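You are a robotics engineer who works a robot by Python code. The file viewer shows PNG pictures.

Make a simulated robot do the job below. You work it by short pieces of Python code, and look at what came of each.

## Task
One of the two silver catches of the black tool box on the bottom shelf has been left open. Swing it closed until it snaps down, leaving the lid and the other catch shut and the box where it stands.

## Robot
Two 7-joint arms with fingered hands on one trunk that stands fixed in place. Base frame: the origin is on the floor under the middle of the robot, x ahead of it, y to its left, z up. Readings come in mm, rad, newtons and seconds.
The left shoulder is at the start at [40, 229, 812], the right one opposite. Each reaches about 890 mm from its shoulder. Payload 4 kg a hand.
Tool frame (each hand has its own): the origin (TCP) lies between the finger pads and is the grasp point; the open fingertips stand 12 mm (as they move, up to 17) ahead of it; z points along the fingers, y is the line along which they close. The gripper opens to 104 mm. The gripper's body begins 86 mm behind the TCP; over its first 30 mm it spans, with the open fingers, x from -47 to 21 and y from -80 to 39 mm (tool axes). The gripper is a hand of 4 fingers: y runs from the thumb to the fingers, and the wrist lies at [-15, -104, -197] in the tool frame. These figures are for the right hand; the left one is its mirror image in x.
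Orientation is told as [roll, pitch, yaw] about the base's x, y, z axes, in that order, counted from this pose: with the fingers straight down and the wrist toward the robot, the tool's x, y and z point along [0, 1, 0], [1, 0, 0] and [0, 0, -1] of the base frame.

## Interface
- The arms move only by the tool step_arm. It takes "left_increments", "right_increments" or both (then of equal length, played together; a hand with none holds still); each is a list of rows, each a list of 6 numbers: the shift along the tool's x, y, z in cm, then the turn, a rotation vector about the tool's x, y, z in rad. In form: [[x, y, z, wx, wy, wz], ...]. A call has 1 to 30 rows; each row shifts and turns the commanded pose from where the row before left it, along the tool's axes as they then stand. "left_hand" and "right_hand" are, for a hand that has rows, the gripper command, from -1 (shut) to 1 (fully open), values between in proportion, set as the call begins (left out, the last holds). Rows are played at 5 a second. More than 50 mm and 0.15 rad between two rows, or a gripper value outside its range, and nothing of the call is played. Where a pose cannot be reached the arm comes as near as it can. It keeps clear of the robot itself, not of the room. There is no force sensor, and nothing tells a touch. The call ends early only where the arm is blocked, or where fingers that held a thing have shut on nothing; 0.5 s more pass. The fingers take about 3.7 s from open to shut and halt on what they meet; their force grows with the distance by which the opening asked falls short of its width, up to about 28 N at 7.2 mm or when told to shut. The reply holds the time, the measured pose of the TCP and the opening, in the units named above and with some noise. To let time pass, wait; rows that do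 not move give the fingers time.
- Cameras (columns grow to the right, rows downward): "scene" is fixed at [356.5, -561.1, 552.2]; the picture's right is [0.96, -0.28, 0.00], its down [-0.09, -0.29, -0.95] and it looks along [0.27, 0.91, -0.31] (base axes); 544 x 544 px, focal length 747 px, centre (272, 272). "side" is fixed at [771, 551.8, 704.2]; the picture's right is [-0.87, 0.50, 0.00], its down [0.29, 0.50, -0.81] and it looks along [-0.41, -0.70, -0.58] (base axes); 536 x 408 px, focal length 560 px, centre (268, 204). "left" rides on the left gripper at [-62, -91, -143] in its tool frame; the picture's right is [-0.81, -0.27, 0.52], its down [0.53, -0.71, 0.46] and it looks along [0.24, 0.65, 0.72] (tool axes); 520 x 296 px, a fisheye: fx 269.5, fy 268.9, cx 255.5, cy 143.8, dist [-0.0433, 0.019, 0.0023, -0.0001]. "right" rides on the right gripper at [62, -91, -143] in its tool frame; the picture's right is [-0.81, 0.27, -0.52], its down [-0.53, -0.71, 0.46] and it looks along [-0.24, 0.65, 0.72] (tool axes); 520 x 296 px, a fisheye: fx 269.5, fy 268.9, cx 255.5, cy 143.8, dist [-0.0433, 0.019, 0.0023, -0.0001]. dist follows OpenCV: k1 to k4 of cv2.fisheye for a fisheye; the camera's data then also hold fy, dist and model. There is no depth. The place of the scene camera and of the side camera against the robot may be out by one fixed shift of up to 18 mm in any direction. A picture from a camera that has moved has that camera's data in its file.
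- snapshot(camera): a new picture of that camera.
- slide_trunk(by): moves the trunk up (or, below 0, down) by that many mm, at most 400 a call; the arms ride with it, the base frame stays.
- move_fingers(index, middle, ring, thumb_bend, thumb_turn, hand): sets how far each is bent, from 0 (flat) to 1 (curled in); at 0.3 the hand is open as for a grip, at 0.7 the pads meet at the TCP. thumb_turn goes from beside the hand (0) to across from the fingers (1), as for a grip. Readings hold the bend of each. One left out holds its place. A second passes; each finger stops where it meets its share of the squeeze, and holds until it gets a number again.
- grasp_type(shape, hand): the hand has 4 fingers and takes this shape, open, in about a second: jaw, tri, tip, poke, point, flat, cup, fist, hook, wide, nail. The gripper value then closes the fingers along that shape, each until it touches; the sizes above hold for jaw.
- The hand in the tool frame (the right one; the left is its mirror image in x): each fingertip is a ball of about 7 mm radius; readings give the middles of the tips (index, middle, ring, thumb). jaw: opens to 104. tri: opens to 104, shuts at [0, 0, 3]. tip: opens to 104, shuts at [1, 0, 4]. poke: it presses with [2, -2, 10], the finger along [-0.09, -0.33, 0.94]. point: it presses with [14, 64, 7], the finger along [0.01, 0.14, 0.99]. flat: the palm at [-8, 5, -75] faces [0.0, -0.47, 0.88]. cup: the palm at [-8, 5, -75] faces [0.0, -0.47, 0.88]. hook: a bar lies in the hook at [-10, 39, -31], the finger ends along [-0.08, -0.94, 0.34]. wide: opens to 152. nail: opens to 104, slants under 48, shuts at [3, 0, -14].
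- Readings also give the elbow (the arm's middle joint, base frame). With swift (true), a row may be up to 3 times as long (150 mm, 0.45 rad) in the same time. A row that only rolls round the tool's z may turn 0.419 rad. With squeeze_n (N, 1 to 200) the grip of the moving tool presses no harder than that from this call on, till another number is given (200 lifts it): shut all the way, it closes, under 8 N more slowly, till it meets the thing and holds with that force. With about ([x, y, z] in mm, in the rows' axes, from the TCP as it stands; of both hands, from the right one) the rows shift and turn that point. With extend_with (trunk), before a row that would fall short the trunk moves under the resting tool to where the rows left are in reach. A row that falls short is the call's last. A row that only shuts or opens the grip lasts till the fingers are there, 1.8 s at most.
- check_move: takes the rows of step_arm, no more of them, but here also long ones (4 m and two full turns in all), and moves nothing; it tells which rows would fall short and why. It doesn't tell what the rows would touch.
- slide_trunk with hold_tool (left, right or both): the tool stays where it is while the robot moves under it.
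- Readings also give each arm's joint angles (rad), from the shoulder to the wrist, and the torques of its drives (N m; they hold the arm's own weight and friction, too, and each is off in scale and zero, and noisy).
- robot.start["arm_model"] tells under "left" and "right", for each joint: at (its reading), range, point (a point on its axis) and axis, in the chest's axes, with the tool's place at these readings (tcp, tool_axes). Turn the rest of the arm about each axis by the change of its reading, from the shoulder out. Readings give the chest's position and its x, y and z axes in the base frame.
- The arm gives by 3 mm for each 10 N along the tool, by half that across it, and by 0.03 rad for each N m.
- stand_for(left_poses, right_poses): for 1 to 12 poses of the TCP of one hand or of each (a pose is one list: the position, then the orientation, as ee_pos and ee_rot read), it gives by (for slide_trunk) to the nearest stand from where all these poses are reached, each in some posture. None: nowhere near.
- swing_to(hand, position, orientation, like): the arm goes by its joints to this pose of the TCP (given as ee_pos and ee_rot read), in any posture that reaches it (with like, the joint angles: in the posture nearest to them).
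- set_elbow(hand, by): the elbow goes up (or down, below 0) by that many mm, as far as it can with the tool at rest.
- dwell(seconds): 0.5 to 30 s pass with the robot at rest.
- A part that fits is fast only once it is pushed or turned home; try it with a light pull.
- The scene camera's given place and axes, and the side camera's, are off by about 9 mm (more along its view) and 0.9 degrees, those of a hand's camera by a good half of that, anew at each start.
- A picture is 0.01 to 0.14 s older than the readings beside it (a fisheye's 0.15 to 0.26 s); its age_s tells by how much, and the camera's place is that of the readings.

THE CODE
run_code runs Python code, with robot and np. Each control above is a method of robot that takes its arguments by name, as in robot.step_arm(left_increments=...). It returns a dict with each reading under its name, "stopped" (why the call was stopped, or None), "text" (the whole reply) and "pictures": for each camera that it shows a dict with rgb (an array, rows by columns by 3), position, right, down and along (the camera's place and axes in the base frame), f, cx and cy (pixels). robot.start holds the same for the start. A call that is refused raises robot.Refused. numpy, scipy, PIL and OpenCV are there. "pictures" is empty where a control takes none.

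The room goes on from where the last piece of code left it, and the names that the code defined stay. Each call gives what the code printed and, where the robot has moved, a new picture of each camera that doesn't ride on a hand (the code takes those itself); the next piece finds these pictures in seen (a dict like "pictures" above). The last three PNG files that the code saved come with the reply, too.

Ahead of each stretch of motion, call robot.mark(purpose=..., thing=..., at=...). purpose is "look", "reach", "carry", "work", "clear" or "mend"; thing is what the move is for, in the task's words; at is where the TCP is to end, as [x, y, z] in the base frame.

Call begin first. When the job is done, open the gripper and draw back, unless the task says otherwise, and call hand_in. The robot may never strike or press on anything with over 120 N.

Request:
begin()

```text
The code runs in /workdir/runs/start0.
time: 0.0
left_ee_pos: [475.0, 256.2, 401.0]
left_ee_rot: [0.001, 0.002, 0.001]
left_finger_gap: 103.7
left_shape: jaw
left_bend: [0.3, 0.3, 0.3, 0.3, 0.97]
left_fingertips: [[-6.5, 58.2, 3.6], [10.1, 59.4, 3.9], [28.6, 60.4, 0.0], [-0.2, -59.0, 1.8]]
left_joint angles: [0.021, 0.374, -0.122, 2.084, 0.223, -1.393, 0.286]
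left_joint torques: [9.39, 4.95, 2.09, 6.46, -0.08, 0.66, -0.01]
left_elbow: [77.6, 351.2, 489.2]
right_ee_pos: [423.4, -156.9, 421.7]
right_ee_rot: [-0.001, 0.0, -0.002]
right_finger_gap: 103.9
right_shape: jaw
right_bend: [0.3, 0.3, 0.3, 0.3, 0.97]
right_fingertips: [[6.2, 58.2, 3.0], [-11.4, 59.1, 3.7], [-28.3, 59.3, 0.1], [-0.6, -59.4, 2.2]]
right_joint angles: [0.033, 0.353, -0.433, 2.265, 0.01, -1.56, 0.552]
right_joint torques: [10.14, 2.39, 1.92, 9.83, -0.2, 0.75, 0.01]
right_elbow: [79.2, -336.0, 483.6]
trunk travel left (down, up): [-17.0, 490.0]
chest position: [10.9, 0.6, 812.2]
chest axes: [[0.9999, 0.0, -0.0132], [0.0, 1.0, 0.0], [0.0132, 0.0, 0.9999]]
at 0 s; pictures: scene, side
```

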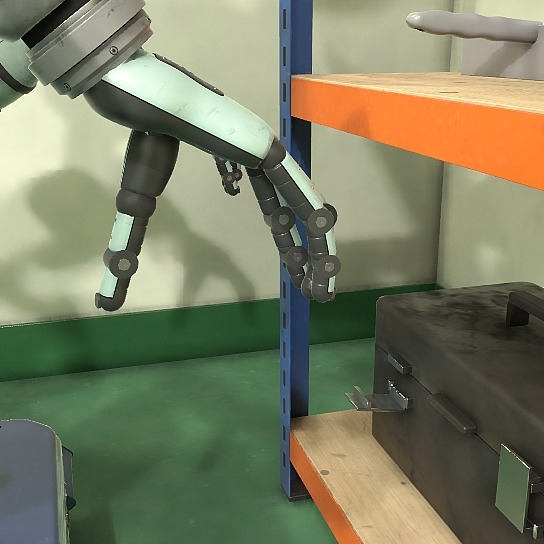

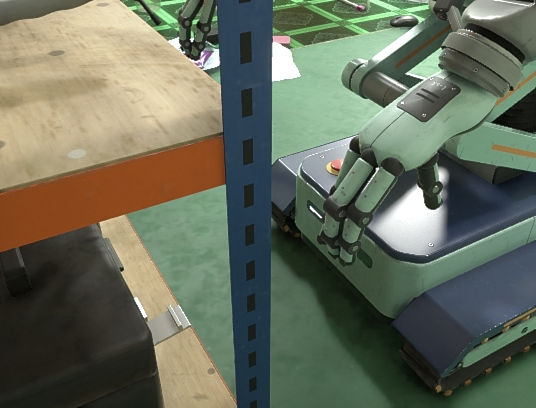

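```python
from PIL import Image
import json
print(robot.start.keys())
P={}
for c in ['scene','side','left','right']:
    r=robot.snapshot(camera=c)
    p=r['pictures'][c]; P[c]=p
    print(c,{k:v for k,v in p.items() if k!='rgb'})
    Image.fromarray(p['rgb']).save(f'{c}0.png')
Image.fromarray(P['scene']['rgb'][270:544,270:544]).resize((1096,1096),Image.LANCZOS).save('a.png')
Image.fromarray(P['left']['rgb']).resize((1040,592),Image.LANCZOS).save('b.png')
Image.fromarray(P['right']['rgb']).resize((1040,592),Image.LANCZOS).save('c.png')
print(robot.start['arm_model'])
```

```text
dict_keys(['stopped', 'text', 'time', 'left_ee_pos', 'left_ee_rot', 'left_finger_gap', 'left_shape', 'left_bend', 'left_fingertips', 'left_joint angles', 'left_joint torques', 'left_elbow', 'right_ee_pos', 'right_ee_rot', 'right_finger_gap', 'right_shape', 'right_bend', 'right_fingertips', 'right_joint angles', 'right_joint torques', 'right_elbow', 'trunk travel left (down, up)', 'chest position', 'chest axes', 'pictures', 'arm_model'])
scene {'position': array([ 356.5, -561.1,  552.2]), 'right': array([ 0.9592, -0.2826,  0.    ]), 'down': array([-0.0869, -0.2948, -0.9516]), 'along': array([ 0.269 ,  0.9128, -0.3073]), 'f': 747.3, 'cx': 272.0, 'cy': 272.0, 'age_s': 0.031}
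side {'position': array([771. , 551.8, 704.2]), 'right': array([-0.8666,  0.4989,  0.    ]), 'down': array([ 0.2904,  0.5044, -0.8132]), 'along': array([-0.4057, -0.7048, -0.582 ]), 'f': 560.5, 'cx': 268.0, 'cy': 204.0, 'age_s': 0.05}
left {'position': array([384.7, 193.1, 544.9]), 'right': array([-0.2745, -0.8107, -0.517 ]), 'down': array([-0.7145,  0.5318, -0.4546]), 'along': array([ 0.6436,  0.2446, -0.7253]), 'f': 269.5, 'cx': 255.5, 'cy': 143.8, 'fy': 268.9, 'dist': array([-0.0433,  0.019 ,  0.0023, -0.0001]), 'model': 'fisheye', 'age_s': 0.245}
right {'position': array([333.9, -93.8, 564.6]), 'right': array([ 0.2767, -0.8097,  0.5175]), 'down': array([-0.7132, -0.5339, -0.4542]), 'along': array([ 0.6441, -0.2433, -0.7252]), 'f': 269.5, 'cx': 255.5, 'cy': 143.8, 'fy': 268.9, 'dist': array([-0.0433,  0.019 ,  0.0023, -0.0001]), 'model': 'fisheye', 'age_s': 0.203}
{'left': {'at': [0.02059, 0.37315, -0.12147, 2.08427, 0.22393, -1.39207, 0.28554], 'range': [[-1.15192, 2.96706], [-0.40143, 2.56563], [-2.56563, 2.56563], [0.03491, 2.51327], [-2.86234, 2.86234], [-2.00713, 2.00713], [-3.00197, 3.00197]], 'point': [[29.3, 157.9, 0.7], [29.3, 228.9, 0.7], [32.5, 266.6, -95.5], [70.4, 351.0, -320.2], [171.8, 331.0, -299.8], [354.2, 271.5, -203.7], [388.4, 271.5, -246.8]], 'axis': [[0.0, -1.0, 0.0], [0.9994, 0.0, 0.0338], [-0.0315, -0.3645, 0.9307], [-0.1089, -0.9243, -0.3657], [-0.85, 0.2774, -0.4479], [-0.2207, -0.9594, -0.1754], [-0.6219, -0.0001, 0.7831]], 'slides': [False, False, False, False, False, False, False], 'tcp': [463.6, 256.5, -398.3], 'tool_axes': [[0.0001, 1.0, 0.0002], [0.9997, -0.0001, 0.0254], [0.0254, 0.0002, -0.9997]]}, 'right': {'at': [0.03368, 0.35325, -0.43302, 2.26579, 0.00977, -1.56015, 0.55187], 'range': [[-1.15192, 2.96706], [-0.40143, 2.56563], [-2.56563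, 2.56563], [0.03491, 2.51327], [-2.86234, 2.86234], [-2.00713, 2.00713], [-3.00197, 3.00197]], 'point': [[29.3, -157.9, 0.7], [29.3, -228.9, 0.7], [33.8, -264.7, -96.1], [72.2, -336.1, -325.3], [159.0, -283.6, -296.5], [303.5, -171.2, -184.7], [337.7, -171.2, -227.7]], 'axis': [[0.0, -1.0, 0.0], [-0.9989, 0.0, -0.0468], [0.0439, -0.3459, -0.9372], [0.4044, -0.8517, 0.3333], [0.6735, 0.5239, 0.5215], [0.4105, -0.8518, 0.3256], [0.6219, 0.0003, -0.7831]], 'slides': [False, False, False, False, False, False, False], 'tcp': [412.9, -156.2, -379.2], 'tool_axes': [[0.0001, 1.0, 0.0005], [0.9997, -0.0001, 0.0254], [0.0254, 0.0005, -0.9997]]}}
at 0 s; pictures: a.png, b.png, c.png
```

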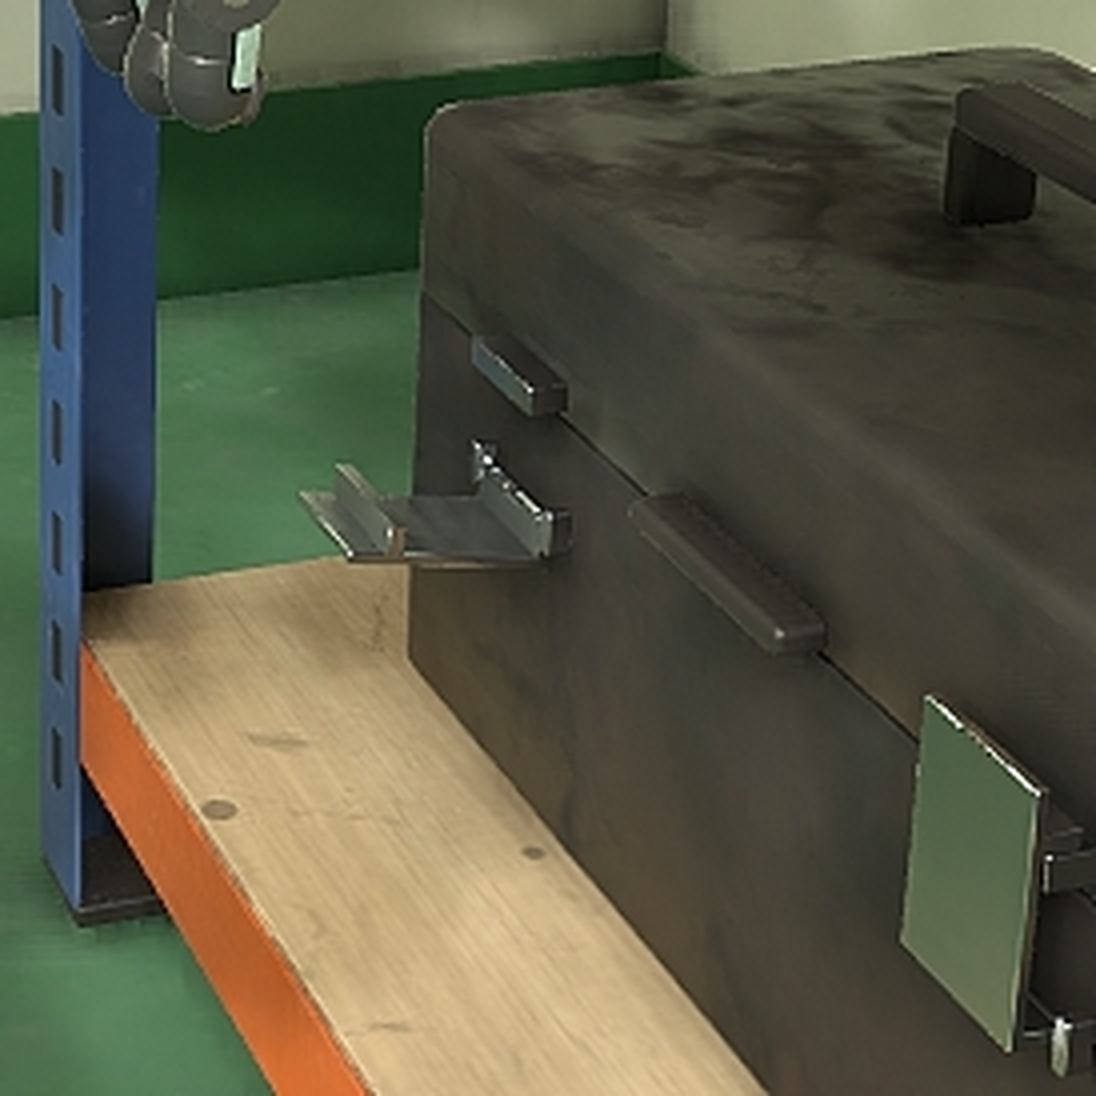

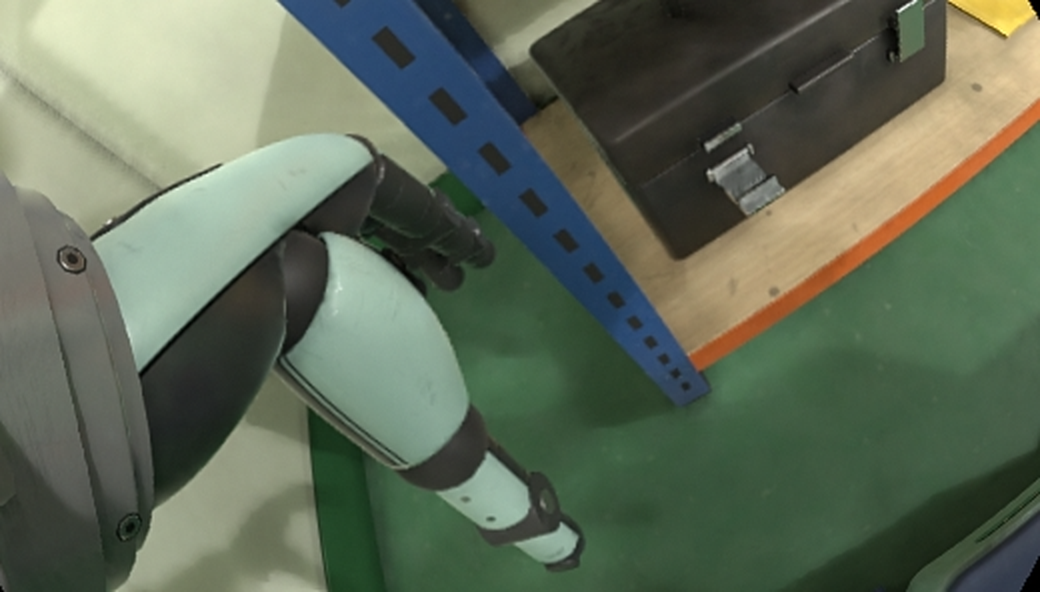

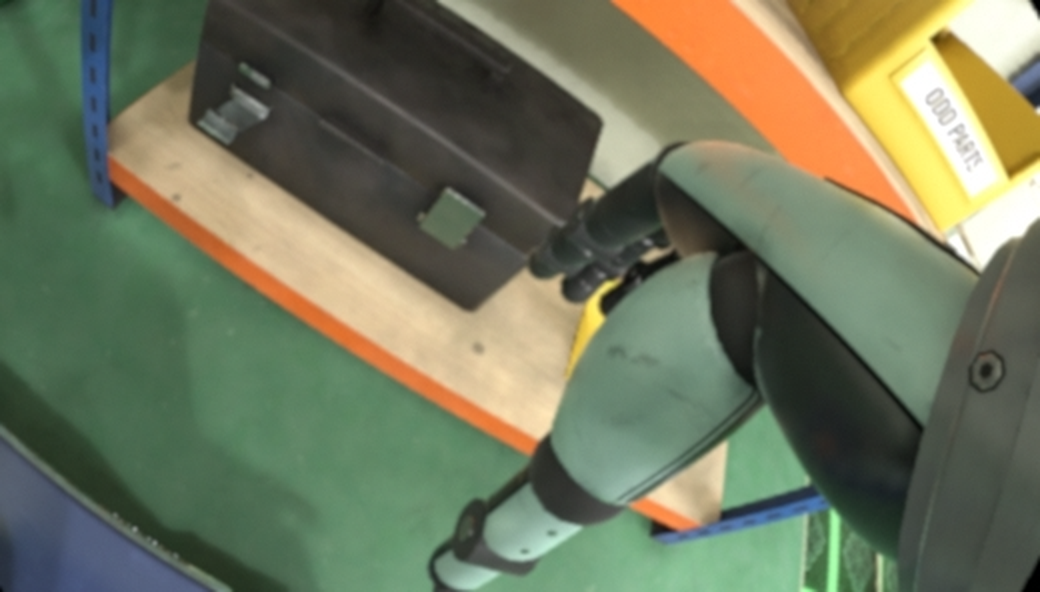

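```python
from PIL import ImageDraw
def crop(p,x0,y0,x1,y1,s,fn,grid=10):
    im=Image.fromarray(p['rgb'][y0:y1,x0:x1]).resize(((x1-x0)*s,(y1-y0)*s),Image.BICUBIC)
    d=ImageDraw.Draw(im)
    for x in range((x0//grid+1)*grid,x1,grid):
        X=(x-x0+0.5)*s; d.line([X,0,X,8],fill='yellow'); d.text((X+2,8),str(x),fill='yellow')
    for y in range((y0//grid+1)*grid,y1,grid):
        Y=(y-y0+0.5)*s; d.line([0,Y,8,Y],fill='yellow'); d.text((10,Y-5),str(y),fill='yellow')
    im.save(fn); return im
crop(P['scene'],335,340,425,430,11,'a.png')
crop(P['side'],115,275,205,365,11,'b.png')
crop(P['left'],330,45,410,125,12,'c.png')
```

```text
at 0 s; pictures: a.png, b.png, c.png
```

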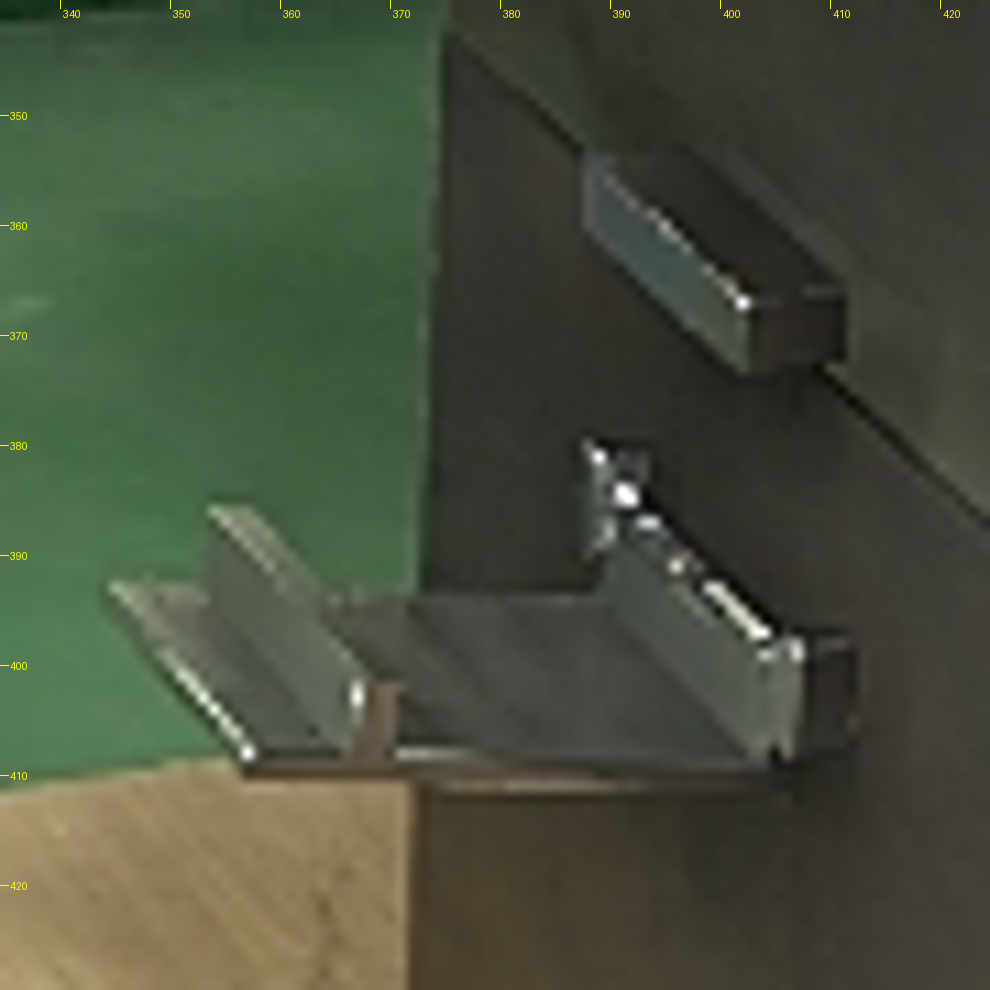

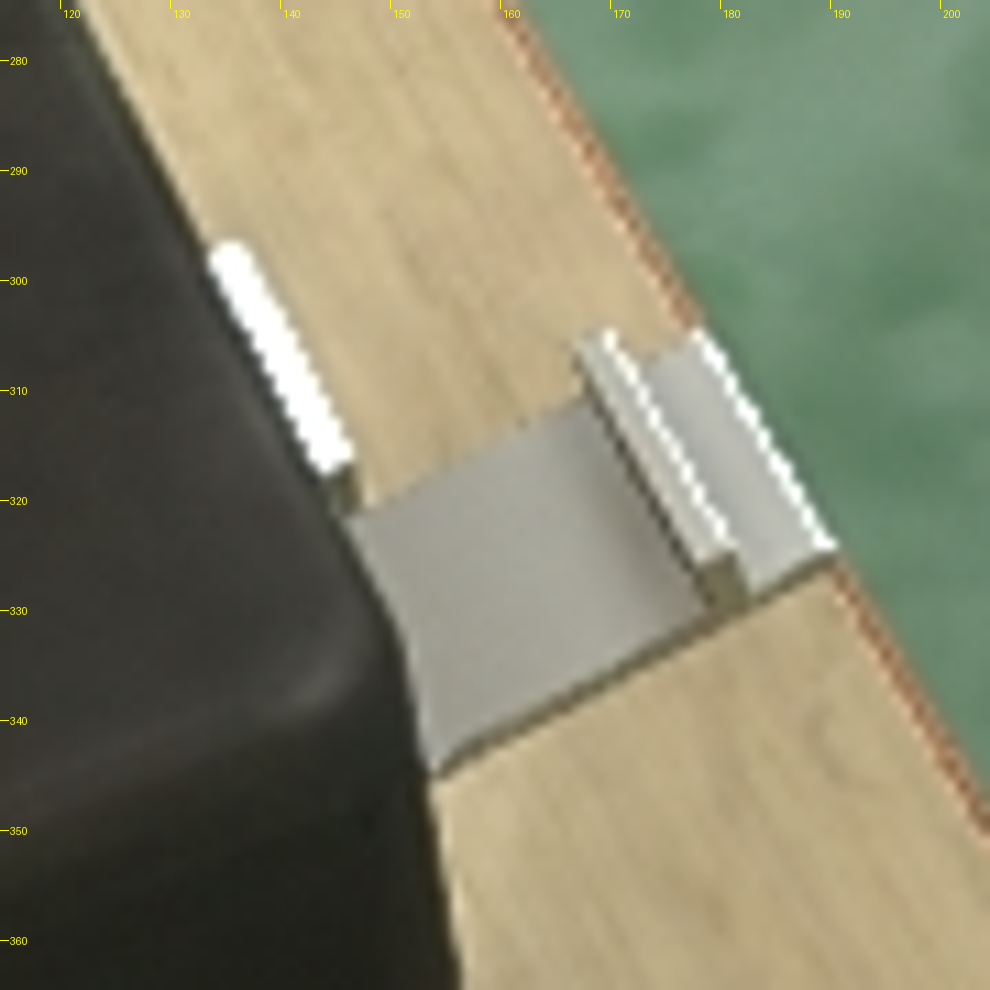

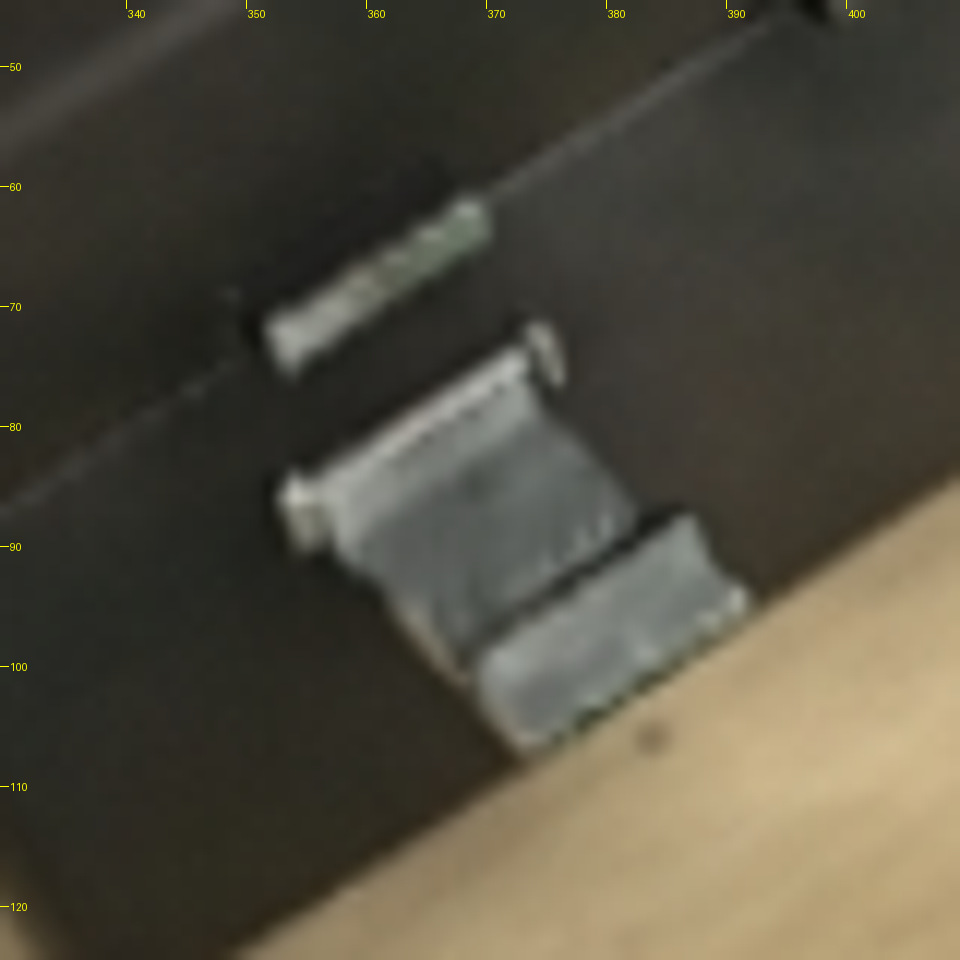

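```python
crop(P['right'],85,15,155,85,13,'a.png')
crop(P['scene'],474,430,544,544,9,'b.png')
crop(P['left'],425,0,485,60,15,'c.png')
```

```text
at 0 s; pictures: a.png, b.png, c.png
```

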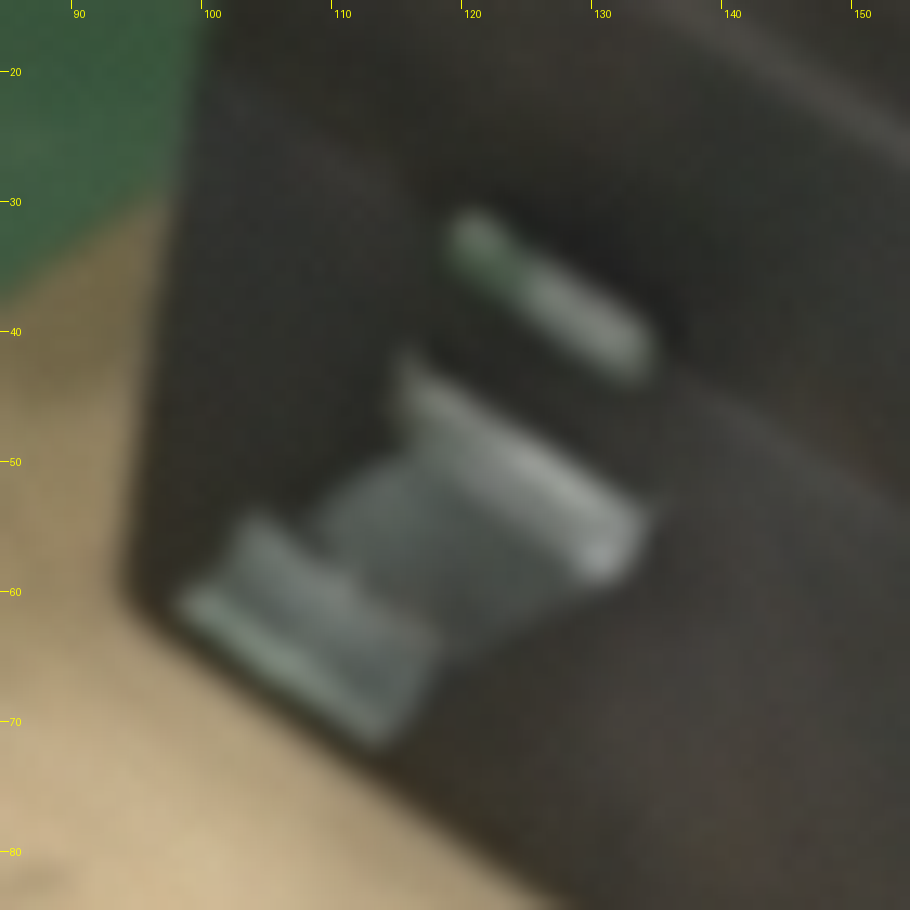

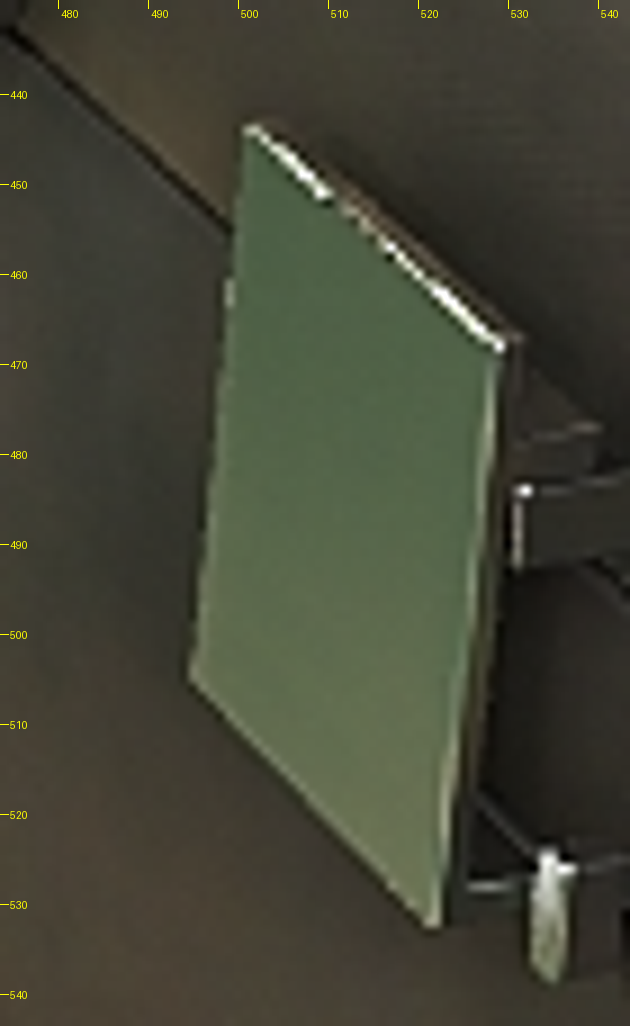

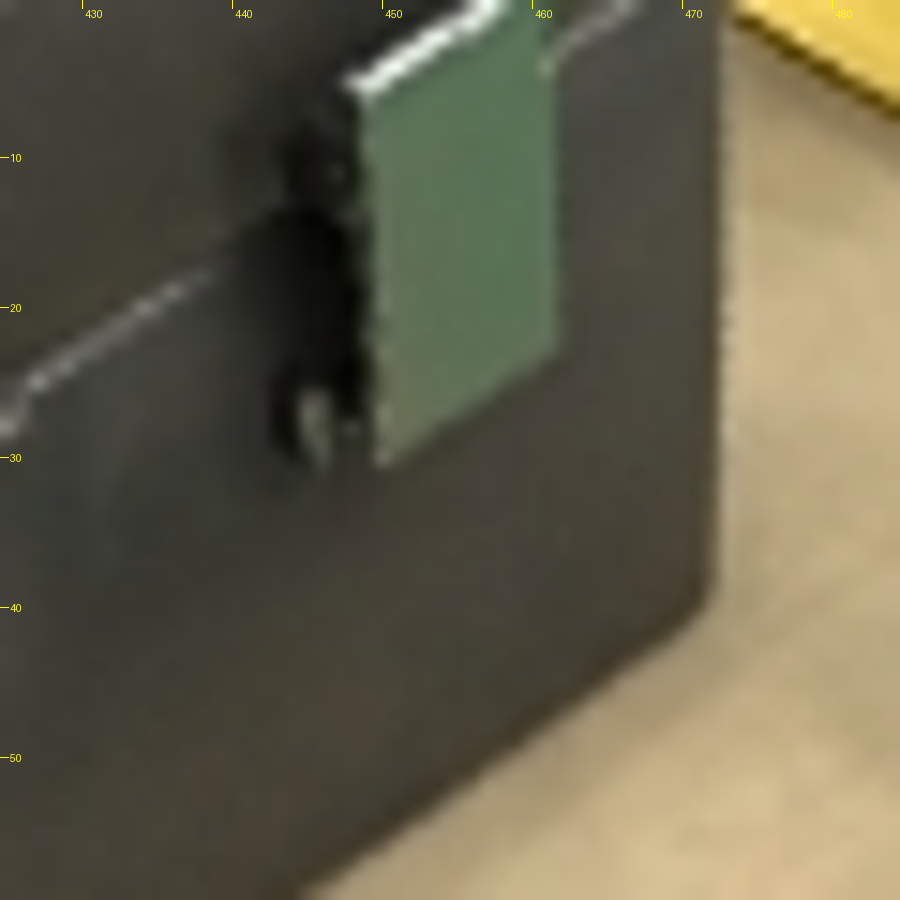

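```python
import cv2
from scipy.spatial.transform import Rotation as Rot
from scipy.optimize import least_squares
def Rcam(p): 
    M=np.array([p['right'],p['down'],p['along']]).T
    u,s,vt=np.linalg.svd(M); return u@vt
def ray(p,uv):
    if p.get('model')=='fisheye':
        K=np.array([[p['f'],0,p['cx']],[0,p['fy'],p['cy']],[0,0,1]])
        xy=cv2.fisheye.undistortPoints(np.array([[uv]],float),K,np.array(p['dist']))[0,0]
    else: xy=[(uv[0]-p['cx'])/p['f'],(uv[1]-p['cy'])/p['f']]
    d=Rcam(p)@np.array([xy[0],xy[1],1]); return np.array(p['position']),d/np.linalg.norm(d)
def proj(p,X):
    c=Rcam(p).T@(np.array(X,float)-p['position'])
    if p.get('model')=='fisheye':
        r=np.hypot(c[0],c[1]); th=np.arctan2(r,c[2]); k=p['dist']
        td=th*(1+k[0]*th**2+k[1]*th**4+k[2]*th**6+k[3]*th**8)
        return np.array([p['cx']+p['f']*td*c[0]/r,p['cy']+p['fy']*td*c[1]/r])
    return np.array([p['cx']+p['f']*c[0]/c[2],p['cy']+p['f']*c[1]/c[2]])
def tri(obs,PP=None):
    PP=PP or P
    A=np.zeros((3,3));b=np.zeros(3)
    for c,uv in obs.items():
        o,d=ray(PP[c],uv);M=np.eye(3)-np.outer(d,d);A+=M;b+=M@o
    X=np.linalg.solve(A,b)
    return X,{c:np.round(proj(PP[c],X)-uv,1) for c,uv in obs.items()}
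pts={
'tipL':dict(scene=(344.5,392.7),side=(190.3,324.3),left=(373.3,107.7),right=(98.3,60.5)),
'tipR':dict(scene=(357,408),side=(178.3,304.3),left=(392,94.5),right=(113.5,72)),
'keepL':dict(scene=(387.7,353.5),side=(146.5,316.3),left=(352,71.5),right=(120.5,30.5)),
'keepR':dict(scene=(402.2,367),side=(136.3,296.3),left=(369,61),right=(135,40)),
'rootL':dict(scene=(388.7,393.7),left=(358.5,91),right=(116,49.5)),
'rootR':dict(scene=(403,408.7),left=(374.5,79.7),right=(131,59.7)),
'cTL':dict(scene=(501,444),left=(448.7,5.5),right=(223.5,93)),
'cBL':dict(scene=(494.5,505),left=(449.7,30.6),right=(209.5,113)),
'cBR':dict(scene=(522,532.7),left=(461.7,23),right=(226.5,124.5)),
'boxBL':dict(scene=(372,434.5),left=(339,129.5),right=(94,60)),
'knot':dict(scene=(324.5,472),left=(386.5,145.3),right=(88,98.5),side=(209,372)),
}
X={}
for k,o in pts.items():
    X[k],e=tri(o); print(k,np.round(X[k],1),e)
    print('    hands only',np.round(tri({c:o[c] for c in ['left','right']})[0],1))
crop(P['right'],195,80,255,160,12,'a.png')
crop(P['side'],0,0,536,408,2,'b.png',50)
crop(P['scene'],0,0,544,544,2,'c.png',50)
```

```text
tipL [624.9 107.9 193. ] {'scene': array([-8.1, -6.5]), 'side': array([-1.7,  4.7]), 'left': array([ 0.2, -0.1]), 'right': array([4.3, 2.1])}
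    hands only [615.7 111.3 204.6]
tipR [624.2  69.3 193.2] {'scene': array([-7.4, -5.3]), 'side': array([-1.6,  3.8]), 'left': array([0.4, 0.6]), 'right': array([4.2, 1.1])}
    hands only [616.4  73.  202.7]
keepL [674.8 106.1 234. ] {'scene': array([-5.6, -7.5]), 'side': array([-2.8,  3.6]), 'left': array([0.1, 0.9]), 'right': array([3., 3.])}
    hands only [665.4 108.5 245.8]
keepR [674.6  70.7 233.7] {'scene': array([-5.8, -7.3]), 'side': array([-2.8,  3.9]), 'left': array([0.5, 0.4]), 'right': array([2.6, 2.8])}
    hands only [667.6  74.3 242.7]
rootL [682.7 110.2 178.2] {'scene': array([-3.8, -2.9]), 'left': array([-2.4,  1. ]), 'right': array([3.2, 2.1])}
    hands only [667.4 109.7 195.4]
rootR [682.7  72.  178.4] {'scene': array([-2.7, -1.9]), 'left': array([-1.5,  1. ]), 'right': array([2.5, 1.1])}
    hands only [672.3  72.7 190. ]
cTL [ 671.  -118.1  248. ] {'scene': array([-2.5, -3.2]), 'left': array([-1.6,  0.9]), 'right': array([2.2, 1.9])}
    hands only [ 661.5 -112.4  257.8]
cBL [ 670.5 -117.8  189.9] {'scene': array([-3.6, -0.5]), 'left': array([-1. ,  0.8]), 'right': array([2.3, 0.2])}
    hands only [ 662.8 -113.6  197.6]
cBR [ 669.8 -155.8  190.3] {'scene': array([-4.2,  0.6]), 'left': array([-1. ,  0.4]), 'right': array([ 2.1, -0.1])}
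    hands only [ 662.8 -151.6  196.6]
boxBL [696.  174.3  91.4] {'scene': array([-2.6, -3.6]), 'left': array([-2.1,  1.3]), 'right': array([2.9, 2.2])}
    hands only [678.6 170.5 115.6]
knot [605.9 110.3  95.9] {'scene': array([-7.4, -4.5]), 'left': array([-0.3, -0.4]), 'right': array([4.1, 1.1]), 'side': array([-0.1,  3.5])}
    hands only [596.3 113.2 109.8]
at 0 s; pictures: a.png, b.png, c.png
```

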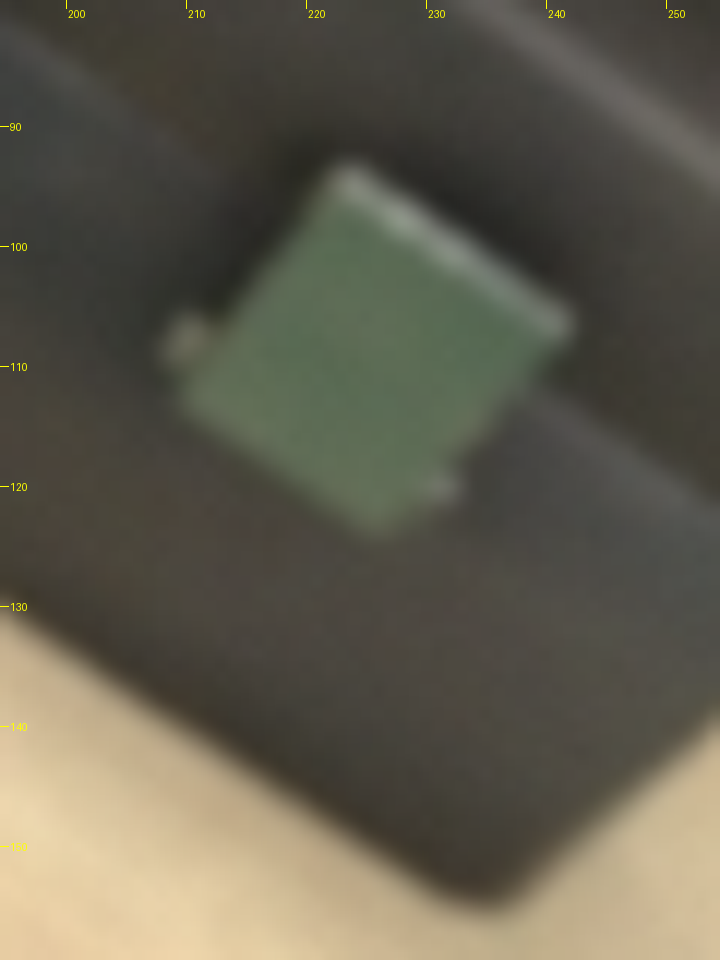

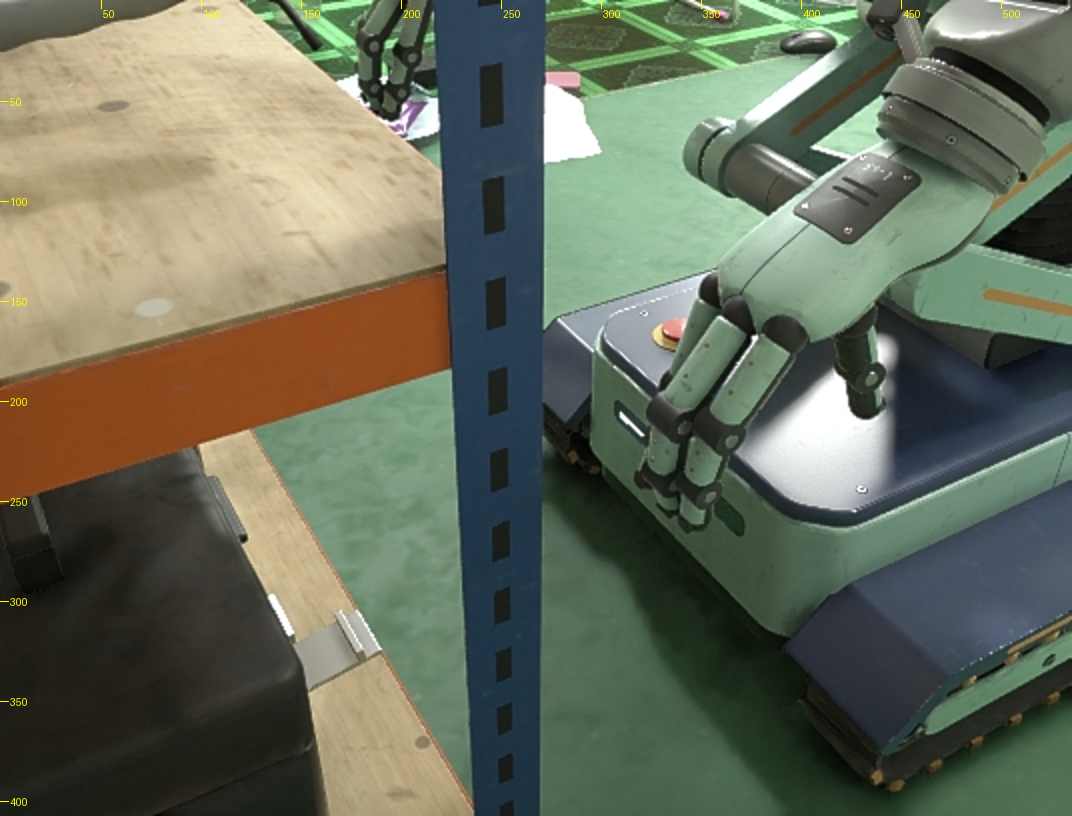

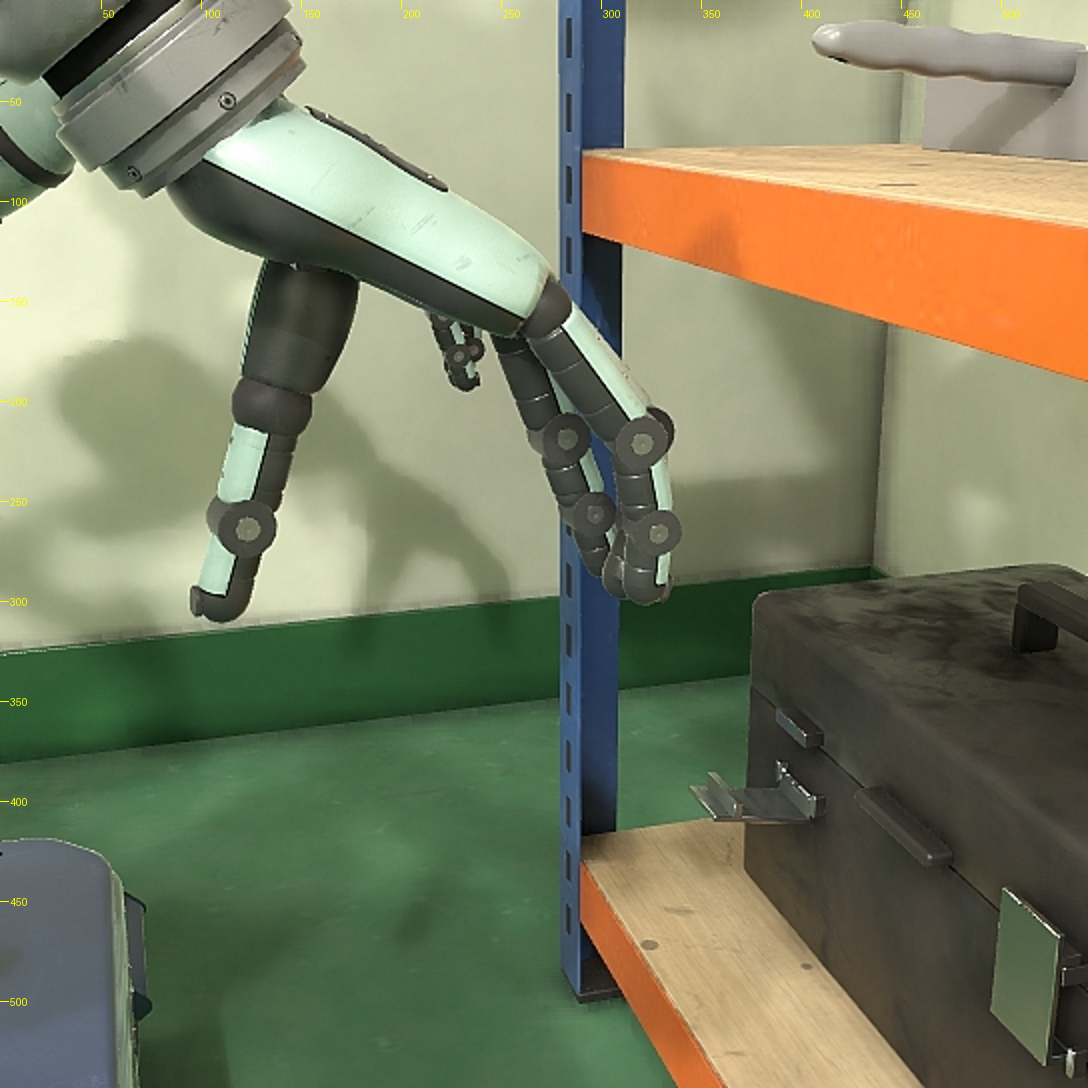

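```python
R0=np.array([[0,1,0],[1,0,0],[0,0,-1]],float).T
def Rtool(rpy): return Rot.from_euler('xyz',rpy).as_matrix()@R0
def tips(r,h): 
    return np.array(r[h+'_ee_pos'])+np.array(r[h+'_fingertips'])@Rtool(r[h+'_ee_rot']).T
S=robot.start
def mk(p,box,s,Xs,rad=7):
    x0,y0,x1,y1=box
    im=crop(p,x0,y0,x1,y1,s,'/tmp/t.jpg'); d=ImageDraw.Draw(im)
    for Xw in Xs:
        uv=proj(p,Xw); r=rad*p['f']/np.linalg.norm(Xw-p['position'])*s
        u=(uv[0]-x0+.5)*s; v=(uv[1]-y0+.5)*s
        d.ellipse([u-r,v-r,u+r,v+r],outline='red')
    return im
def sheet(ims,fn,cols=3):
    w=max(i.width for i in ims);h=max(i.height for i in ims)
    o=Image.new('RGB',(w*min(cols,len(ims)),h*((len(ims)+cols-1)//cols)))
    for k,i in enumerate(ims): o.paste(i,((k%cols)*w,(k//cols)*h))
    o.save(fn)
T=np.vstack([tips(S,'left'),tips(S,'right')])
for c in P: print(c,[np.round(proj(P[c],t),1).tolist() for t in T])
sheet([mk(P['scene'],(80,265,140,325),7,T),mk(P['scene'],(285,255,345,315),7,T),mk(P['scene'],(200,150,260,210),7,T),
       mk(P['side'],(305,220,365,280),7,T),mk(P['side'],(405,170,465,230),7,T),mk(P['side'],(165,20,225,80),7,T)],'a.png')
sheet([mk(P['left'],(200,95,260,155),7,T),mk(P['left'],(250,236,310,296),7,T),mk(P['right'],(255,100,315,160),7,T),mk(P['right'],(200,236,260,296),7,T)],'b.png',2)
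```

```text
scene [[218.6, 176.3], [216.4, 173.9], [213.8, 167.7], [111.4, 179.1], [278.7, 264.1], [289.0, 273.7], [298.5, 276.5], [77.7, 284.0]]
side [[331.6, 236.4], [341.8, 247.7], [354.5, 257.1], [437.3, 199.4], [196.2, 55.6], [190.6, 52.2], [185.5, 46.0], [267.3, 39.1]]
left [[242.6, 132.8], [226.4, 142.9], [206.4, 151.6], [282.6, 276.7], [574.4, -51.4], [578.5, -54.7], [583.4, -61.0], [682.6, 6.1]]
right [[13.3, -51.0], [8.4, -54.1], [3.1, -60.0], [-69.2, -15.6], [270.0, 133.0], [286.8, 144.4], [305.0, 153.0], [229.1, 279.2]]
at 0 s; pictures: a.png, b.png
```

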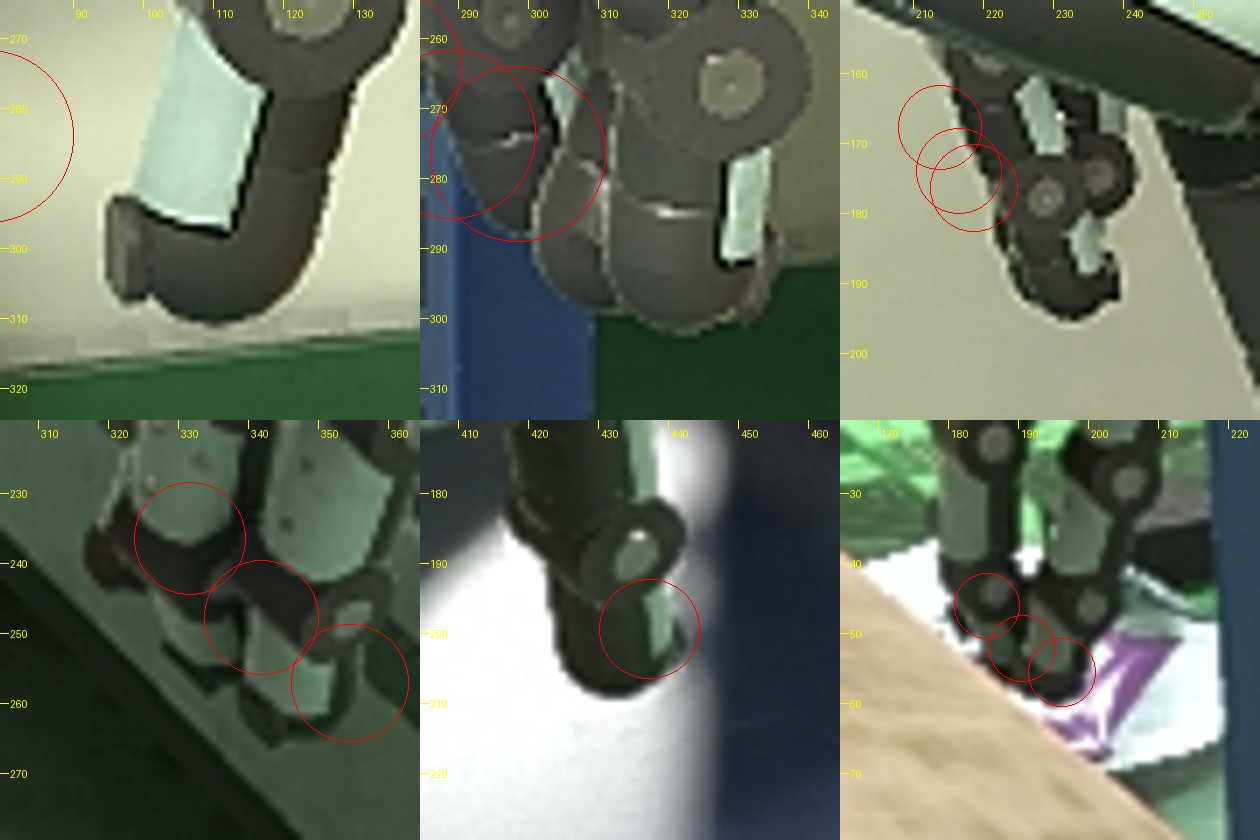

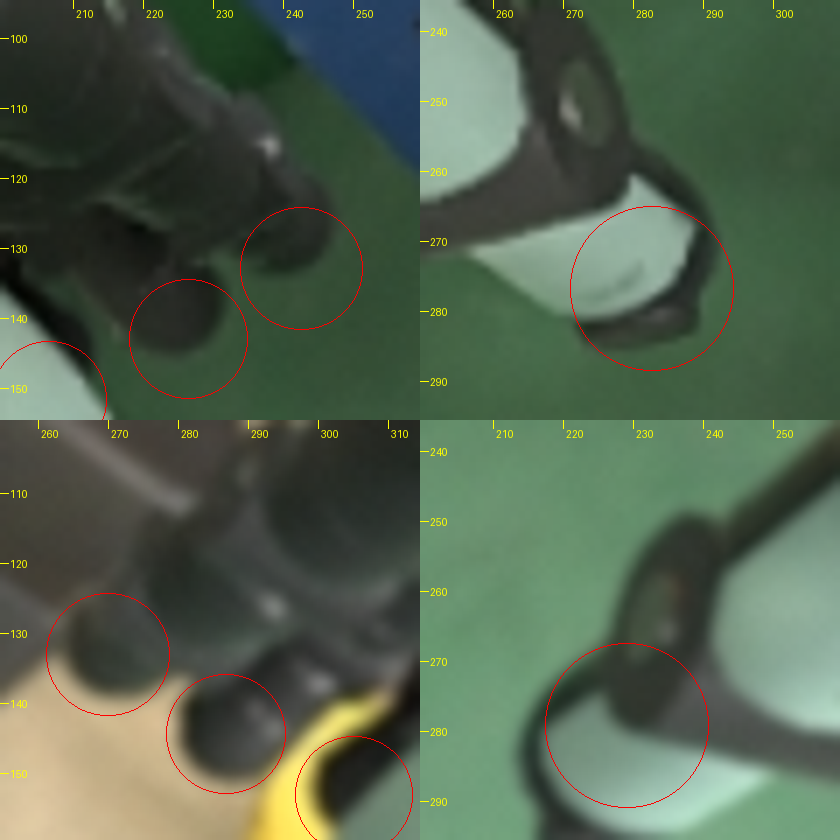

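```python
known=[('scene',T[7],(110,298)),('scene',T[6],(322.5,290)),('scene',T[5],(312,287)),('scene',T[0],(230.5,189)),
 ('side',T[2],(346.5,258)),('side',T[3],(432,202)),('side',T[4],(195,55)),
 ('left',T[0],(239.5,126)),('left',T[1],(224,137.5)),('left',T[3],(281,270.5)),
 ('right',T[4],(271,131.5)),('right',T[5],(288,143.5)),('right',T[7],(225,283))]
pts['cTL']['right']=(222.5,94);pts['cBR']['right']=(226,124.7)
pts['cTR']=dict(scene=(529,468),right=(242,107))
pts['knot']['side']=(211,371)
pts['knot2']=dict(scene=(403,483),right=(125,87.5),left=(383.5,106))
pts['boxBR']=dict(left=(472,40),right=(235,156))
cams=['scene','side','left','right']
def adj(p,v):
    q=dict(p); R=Rcam(p); q['position']=np.array(p['position'])+R@v[:3]
    R2=R@Rot.from_rotvec(v[3:]).as_matrix()
    q['right'],q['down'],q['along']=R2.T; return q
def BA(pts,known,PP,camof):
    keys=list(pts)
    x0=np.concatenate([np.zeros(24)]+[tri(pts[k],PP)[0] for k in keys])
    def res(x):
        V={c:x[6*i:6*i+6] for i,c in enumerate(cams)}
        Q={n:adj(PP[n],V[camof(n)]) for n in PP}
        r=[]
        for c in cams:
            sp,sr=(10,0.012) if c in('scene','side') else (3.5,0.007)
            r+=list(V[c][:3]/sp)+list(V[c][3:]/sr)
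        for c,Xw,uv in known: r+=list((proj(Q[c],Xw)-uv)/2.0)
        for i,k in enumerate(keys):
            for c,uv in pts[k].items(): r+=list((proj(Q[c],x[24+3*i:27+3*i])-uv)/0.8)
        return np.array(r)
    s=least_squares(res,x0,loss='soft_l1',x_scale='jac')
    V={c:s.x[6*i:6*i+6] for i,c in enumerate(cams)}
    return V,{k:s.x[24+3*i:27+3*i] for i,k in enumerate(keys)},s
V,X,s=BA(pts,known,P,lambda n:n)
for c in V: print(c,np.round(V[c][:3],1),np.round(np.degrees(V[c][3:]),2))
Q={c:adj(P[c],V[c]) for c in cams}
for k in X: print(k,np.round(X[k],1),tri(pts[k],Q)[1])
for c,Xw,uv in known: print(c,np.round(proj(Q[c],Xw)-uv,1))
def onplane(p,uv,ax,val):
    o,d=ray(p,uv); return o+d*(val-o[ax])/d[ax]
zs=X['knot'][2]
print('shelf edge',onplane(Q['scene'],(291,430),2,zs),onplane(Q['scene'],(361,543),2,zs))
print('upper',tri(dict(scene=(291,75),side=(222,135)),Q))
xe=onplane(Q['scene'],(361,543),2,zs)[0]
print('beam',onplane(Q['scene'],(291,116),0,xe),onplane(Q['scene'],(543,189),0,xe),onplane(Q['scene'],(543,113),0,xe))
print('post',onplane(Q['scene'],(290,499),2,0))
```

```text
scene [-13.8  -3.4 -14.8] [ 0.6  -0.06  0.43]
side [ 5.6 -2.5 -4.3] [-0.23 -0.14 -0.42]
left [1.3 4.2 0.3] [-0.04  0.1  -0.11]
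right [0.5 0.6 6.2] [-0.07 -0.1  -0.4 ]
tipL [618.5 109.6 195.7] {'scene': array([-1. , -0.2]), 'side': array([0.2, 0.6]), 'left': array([ 0. , -0.4]), 'right': array([ 0.5, -0. ])}
tipR [618.   71.7 196.1] {'scene': array([-0.1,  0.6]), 'side': array([0.4, 0.1]), 'left': array([0.3, 0.3]), 'right': array([ 0.4, -0.8])}
keepL [668.1 108.2 235.8] {'scene': array([ 0.5, -0.6]), 'side': array([-0.4, -0.5]), 'left': array([-0.3,  0.3]), 'right': array([-0.3,  0.6])}
keepR [668.   72.9 235.6] {'scene': array([ 0.5, -0.7]), 'side': array([-0.3,  0.2]), 'left': array([ 0.2, -0.3]), 'right': array([-0.6,  0.5])}
rootL [670.8 108.9 186.6] {'scene': array([-0.7,  0.4]), 'left': array([-0.4, -0.5]), 'right': array([0. , 0.1])}
rootR [670.7  72.1 186.7] {'scene': array([0.5, 1. ]), 'left': array([ 0.5, -0.4]), 'right': array([-0.7, -0.6])}
cTL [ 662.1 -114.7  250.8] {'scene': array([-0.3, -0.8]), 'left': array([-0.2,  0.3]), 'right': array([0.5, 0.3])}
cBL [ 661.5 -114.7  194.4] {'scene': array([0.3, 0.1]), 'left': array([0.2, 0.1]), 'right': array([-0.1, -0.2])}
cBR [ 661.7 -152.2  194. ] {'scene': array([-0.6,  0.6]), 'left': array([0., 0.]), 'right': array([ 0.2, -0.3])}
boxBL [682.2 170.8 101.7] {'scene': array([ 0.6, -1. ]), 'left': array([-0.1,  0.2]), 'right': array([0. , 0.6])}
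knot [598.5 112.6  99.5] {'scene': array([-0.3,  0.5]), 'left': array([-0.2,  0.1]), 'right': array([ 0.1, -0.2]), 'side': array([-0.1, -0.3])}
cTR [ 661.4 -152.9  251.9] {'scene': array([ 0.2, -0.2]), 'right': array([-0.1,  0.1])}
knot2 [672.9  68.   99.2] {'scene': array([0.1, 0.1]), 'right': array([-0. , -0.1]), 'left': array([0.1, 0.1])}
boxBR [ 680.  -215.7  101.6] {'left': array([-0.1, -0.3]), 'right': array([-0.2,  0.2])}
scene [-0.3  0.6]
scene [-0.  -0.3]
scene [ 0.4 -0.1]
scene [1.4 0.2]
side [ 1.3 -0. ]
side [-0.5 -1. ]
side [-0.1  0.3]
left [1.1 1.4]
left [0.4 0. ]
left [-0.9  0.3]
right [-0.8  0.2]
right [-0.5  0. ]
right [ 1.5 -0.2]
shelf edge [592.12919139 213.25642383  99.46141245] [589.59784475 -12.54963605  99.46141245]
upper (array([612.8581329 , 242.36576531, 519.86305558]), {'scene': array([9.8, 1.9]), 'side': array([15.2, -4. ])})
beam [589.59784475 205.49599902 481.29551899] [ 589.59784475 -232.63721992  482.56547766] [ 589.59784475 -226.23395175  521.87055919]
post [591.35262121 214.9792179    0.        ]
at 0 s; pictures: none, as the robot has not moved
```

```python
def rows_from(p0,R_0,poses):
    rows=[];p=np.array(p0,float);R=R_0
    for q,Rq in poses:
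        rows.append(list(R.T@(np.array(q)-p)/10)+list(Rot.from_matrix(R.T@Rq).as_rotvec()))
        p=np.array(q,float);R=Rq
    return [[float(v) for v in r] for r in rows]
cp=np.array(S['left_ee_pos']);cR=Rtool([0,0,0])
off=np.array([-6,106,-22.])
for pitch in [-8,-14,-20]:
  for yaw in [0,-10]:
    R=Rtool(np.radians([0,pitch,yaw]))
    ps=[(np.array(t)-R@off,R) for t in [(575,90,185),(630,90,178),(630,90,215),(658,90,241)]]
    r=robot.check_move(left_increments=rows_from(cp,cR,ps))
    print(pitch,yaw,np.round(ps[1][0]),np.round(ps[1][0]+R@[15,-104,-197]),r['text'])
print(tri(dict(scene=(57,434),side=(428,257)),Q))
```

```text
-8 0 [528.  96. 141.] [398. 111. 322.] every row is in reach
left fingertips at the last pose, as now bent (base frame): [[612.0, 90.0, 210.0], [614.0, 107.0, 209.0], [614.0, 124.0, 213.0], [496.0, 96.0, 195.0]]
-8 -10 [531. 114. 141.] [405. 151. 322.] every row is in reach
left fingertips at the last pose, as now bent (base frame): [[613.0, 98.0, 210.0], [617.0, 115.0, 209.0], [621.0, 131.0, 213.0], [500.0, 124.0, 195.0]]
-14 0 [532.  96. 131.] [384. 111. 297.] every row is in reach
left fingertips at the last pose, as now bent (base frame): [[616.0, 90.0, 206.0], [617.0, 107.0, 205.0], [617.0, 124.0, 209.0], [502.0, 96.0, 178.0]]
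-14 -10 [535. 113. 131.] [391. 153. 297.] every row is in reach
left fingertips at the last pose, as now bent (base frame): [[617.0, 97.0, 206.0], [621.0, 114.0, 205.0], [624.0, 131.0, 209.0], [506.0, 123.0, 178.0]]
-20 0 [538.  96. 121.] [373. 111. 271.] every row is in reach
left fingertips at the last pose, as now bent (base frame): [[620.0, 90.0, 202.0], [621.0, 107.0, 201.0], [621.0, 124.0, 205.0], [510.0, 96.0, 163.0]]
-20 -10 [540. 112. 121.] [380. 155. 271.] every row is in reach
left fingertips at the last pose, as now bent (base frame): [[621.0, 97.0, 202.0], [625.0, 113.0, 201.0], [627.0, 130.0, 205.0], [513.0, 122.0, 163.0]]
(array([302.1503728 , 153.03558435, 186.95383499]), {'scene': array([-18.3, -10.2]), 'side': array([-13.5,   7.8])})
at 0 s; pictures: scene, side
```

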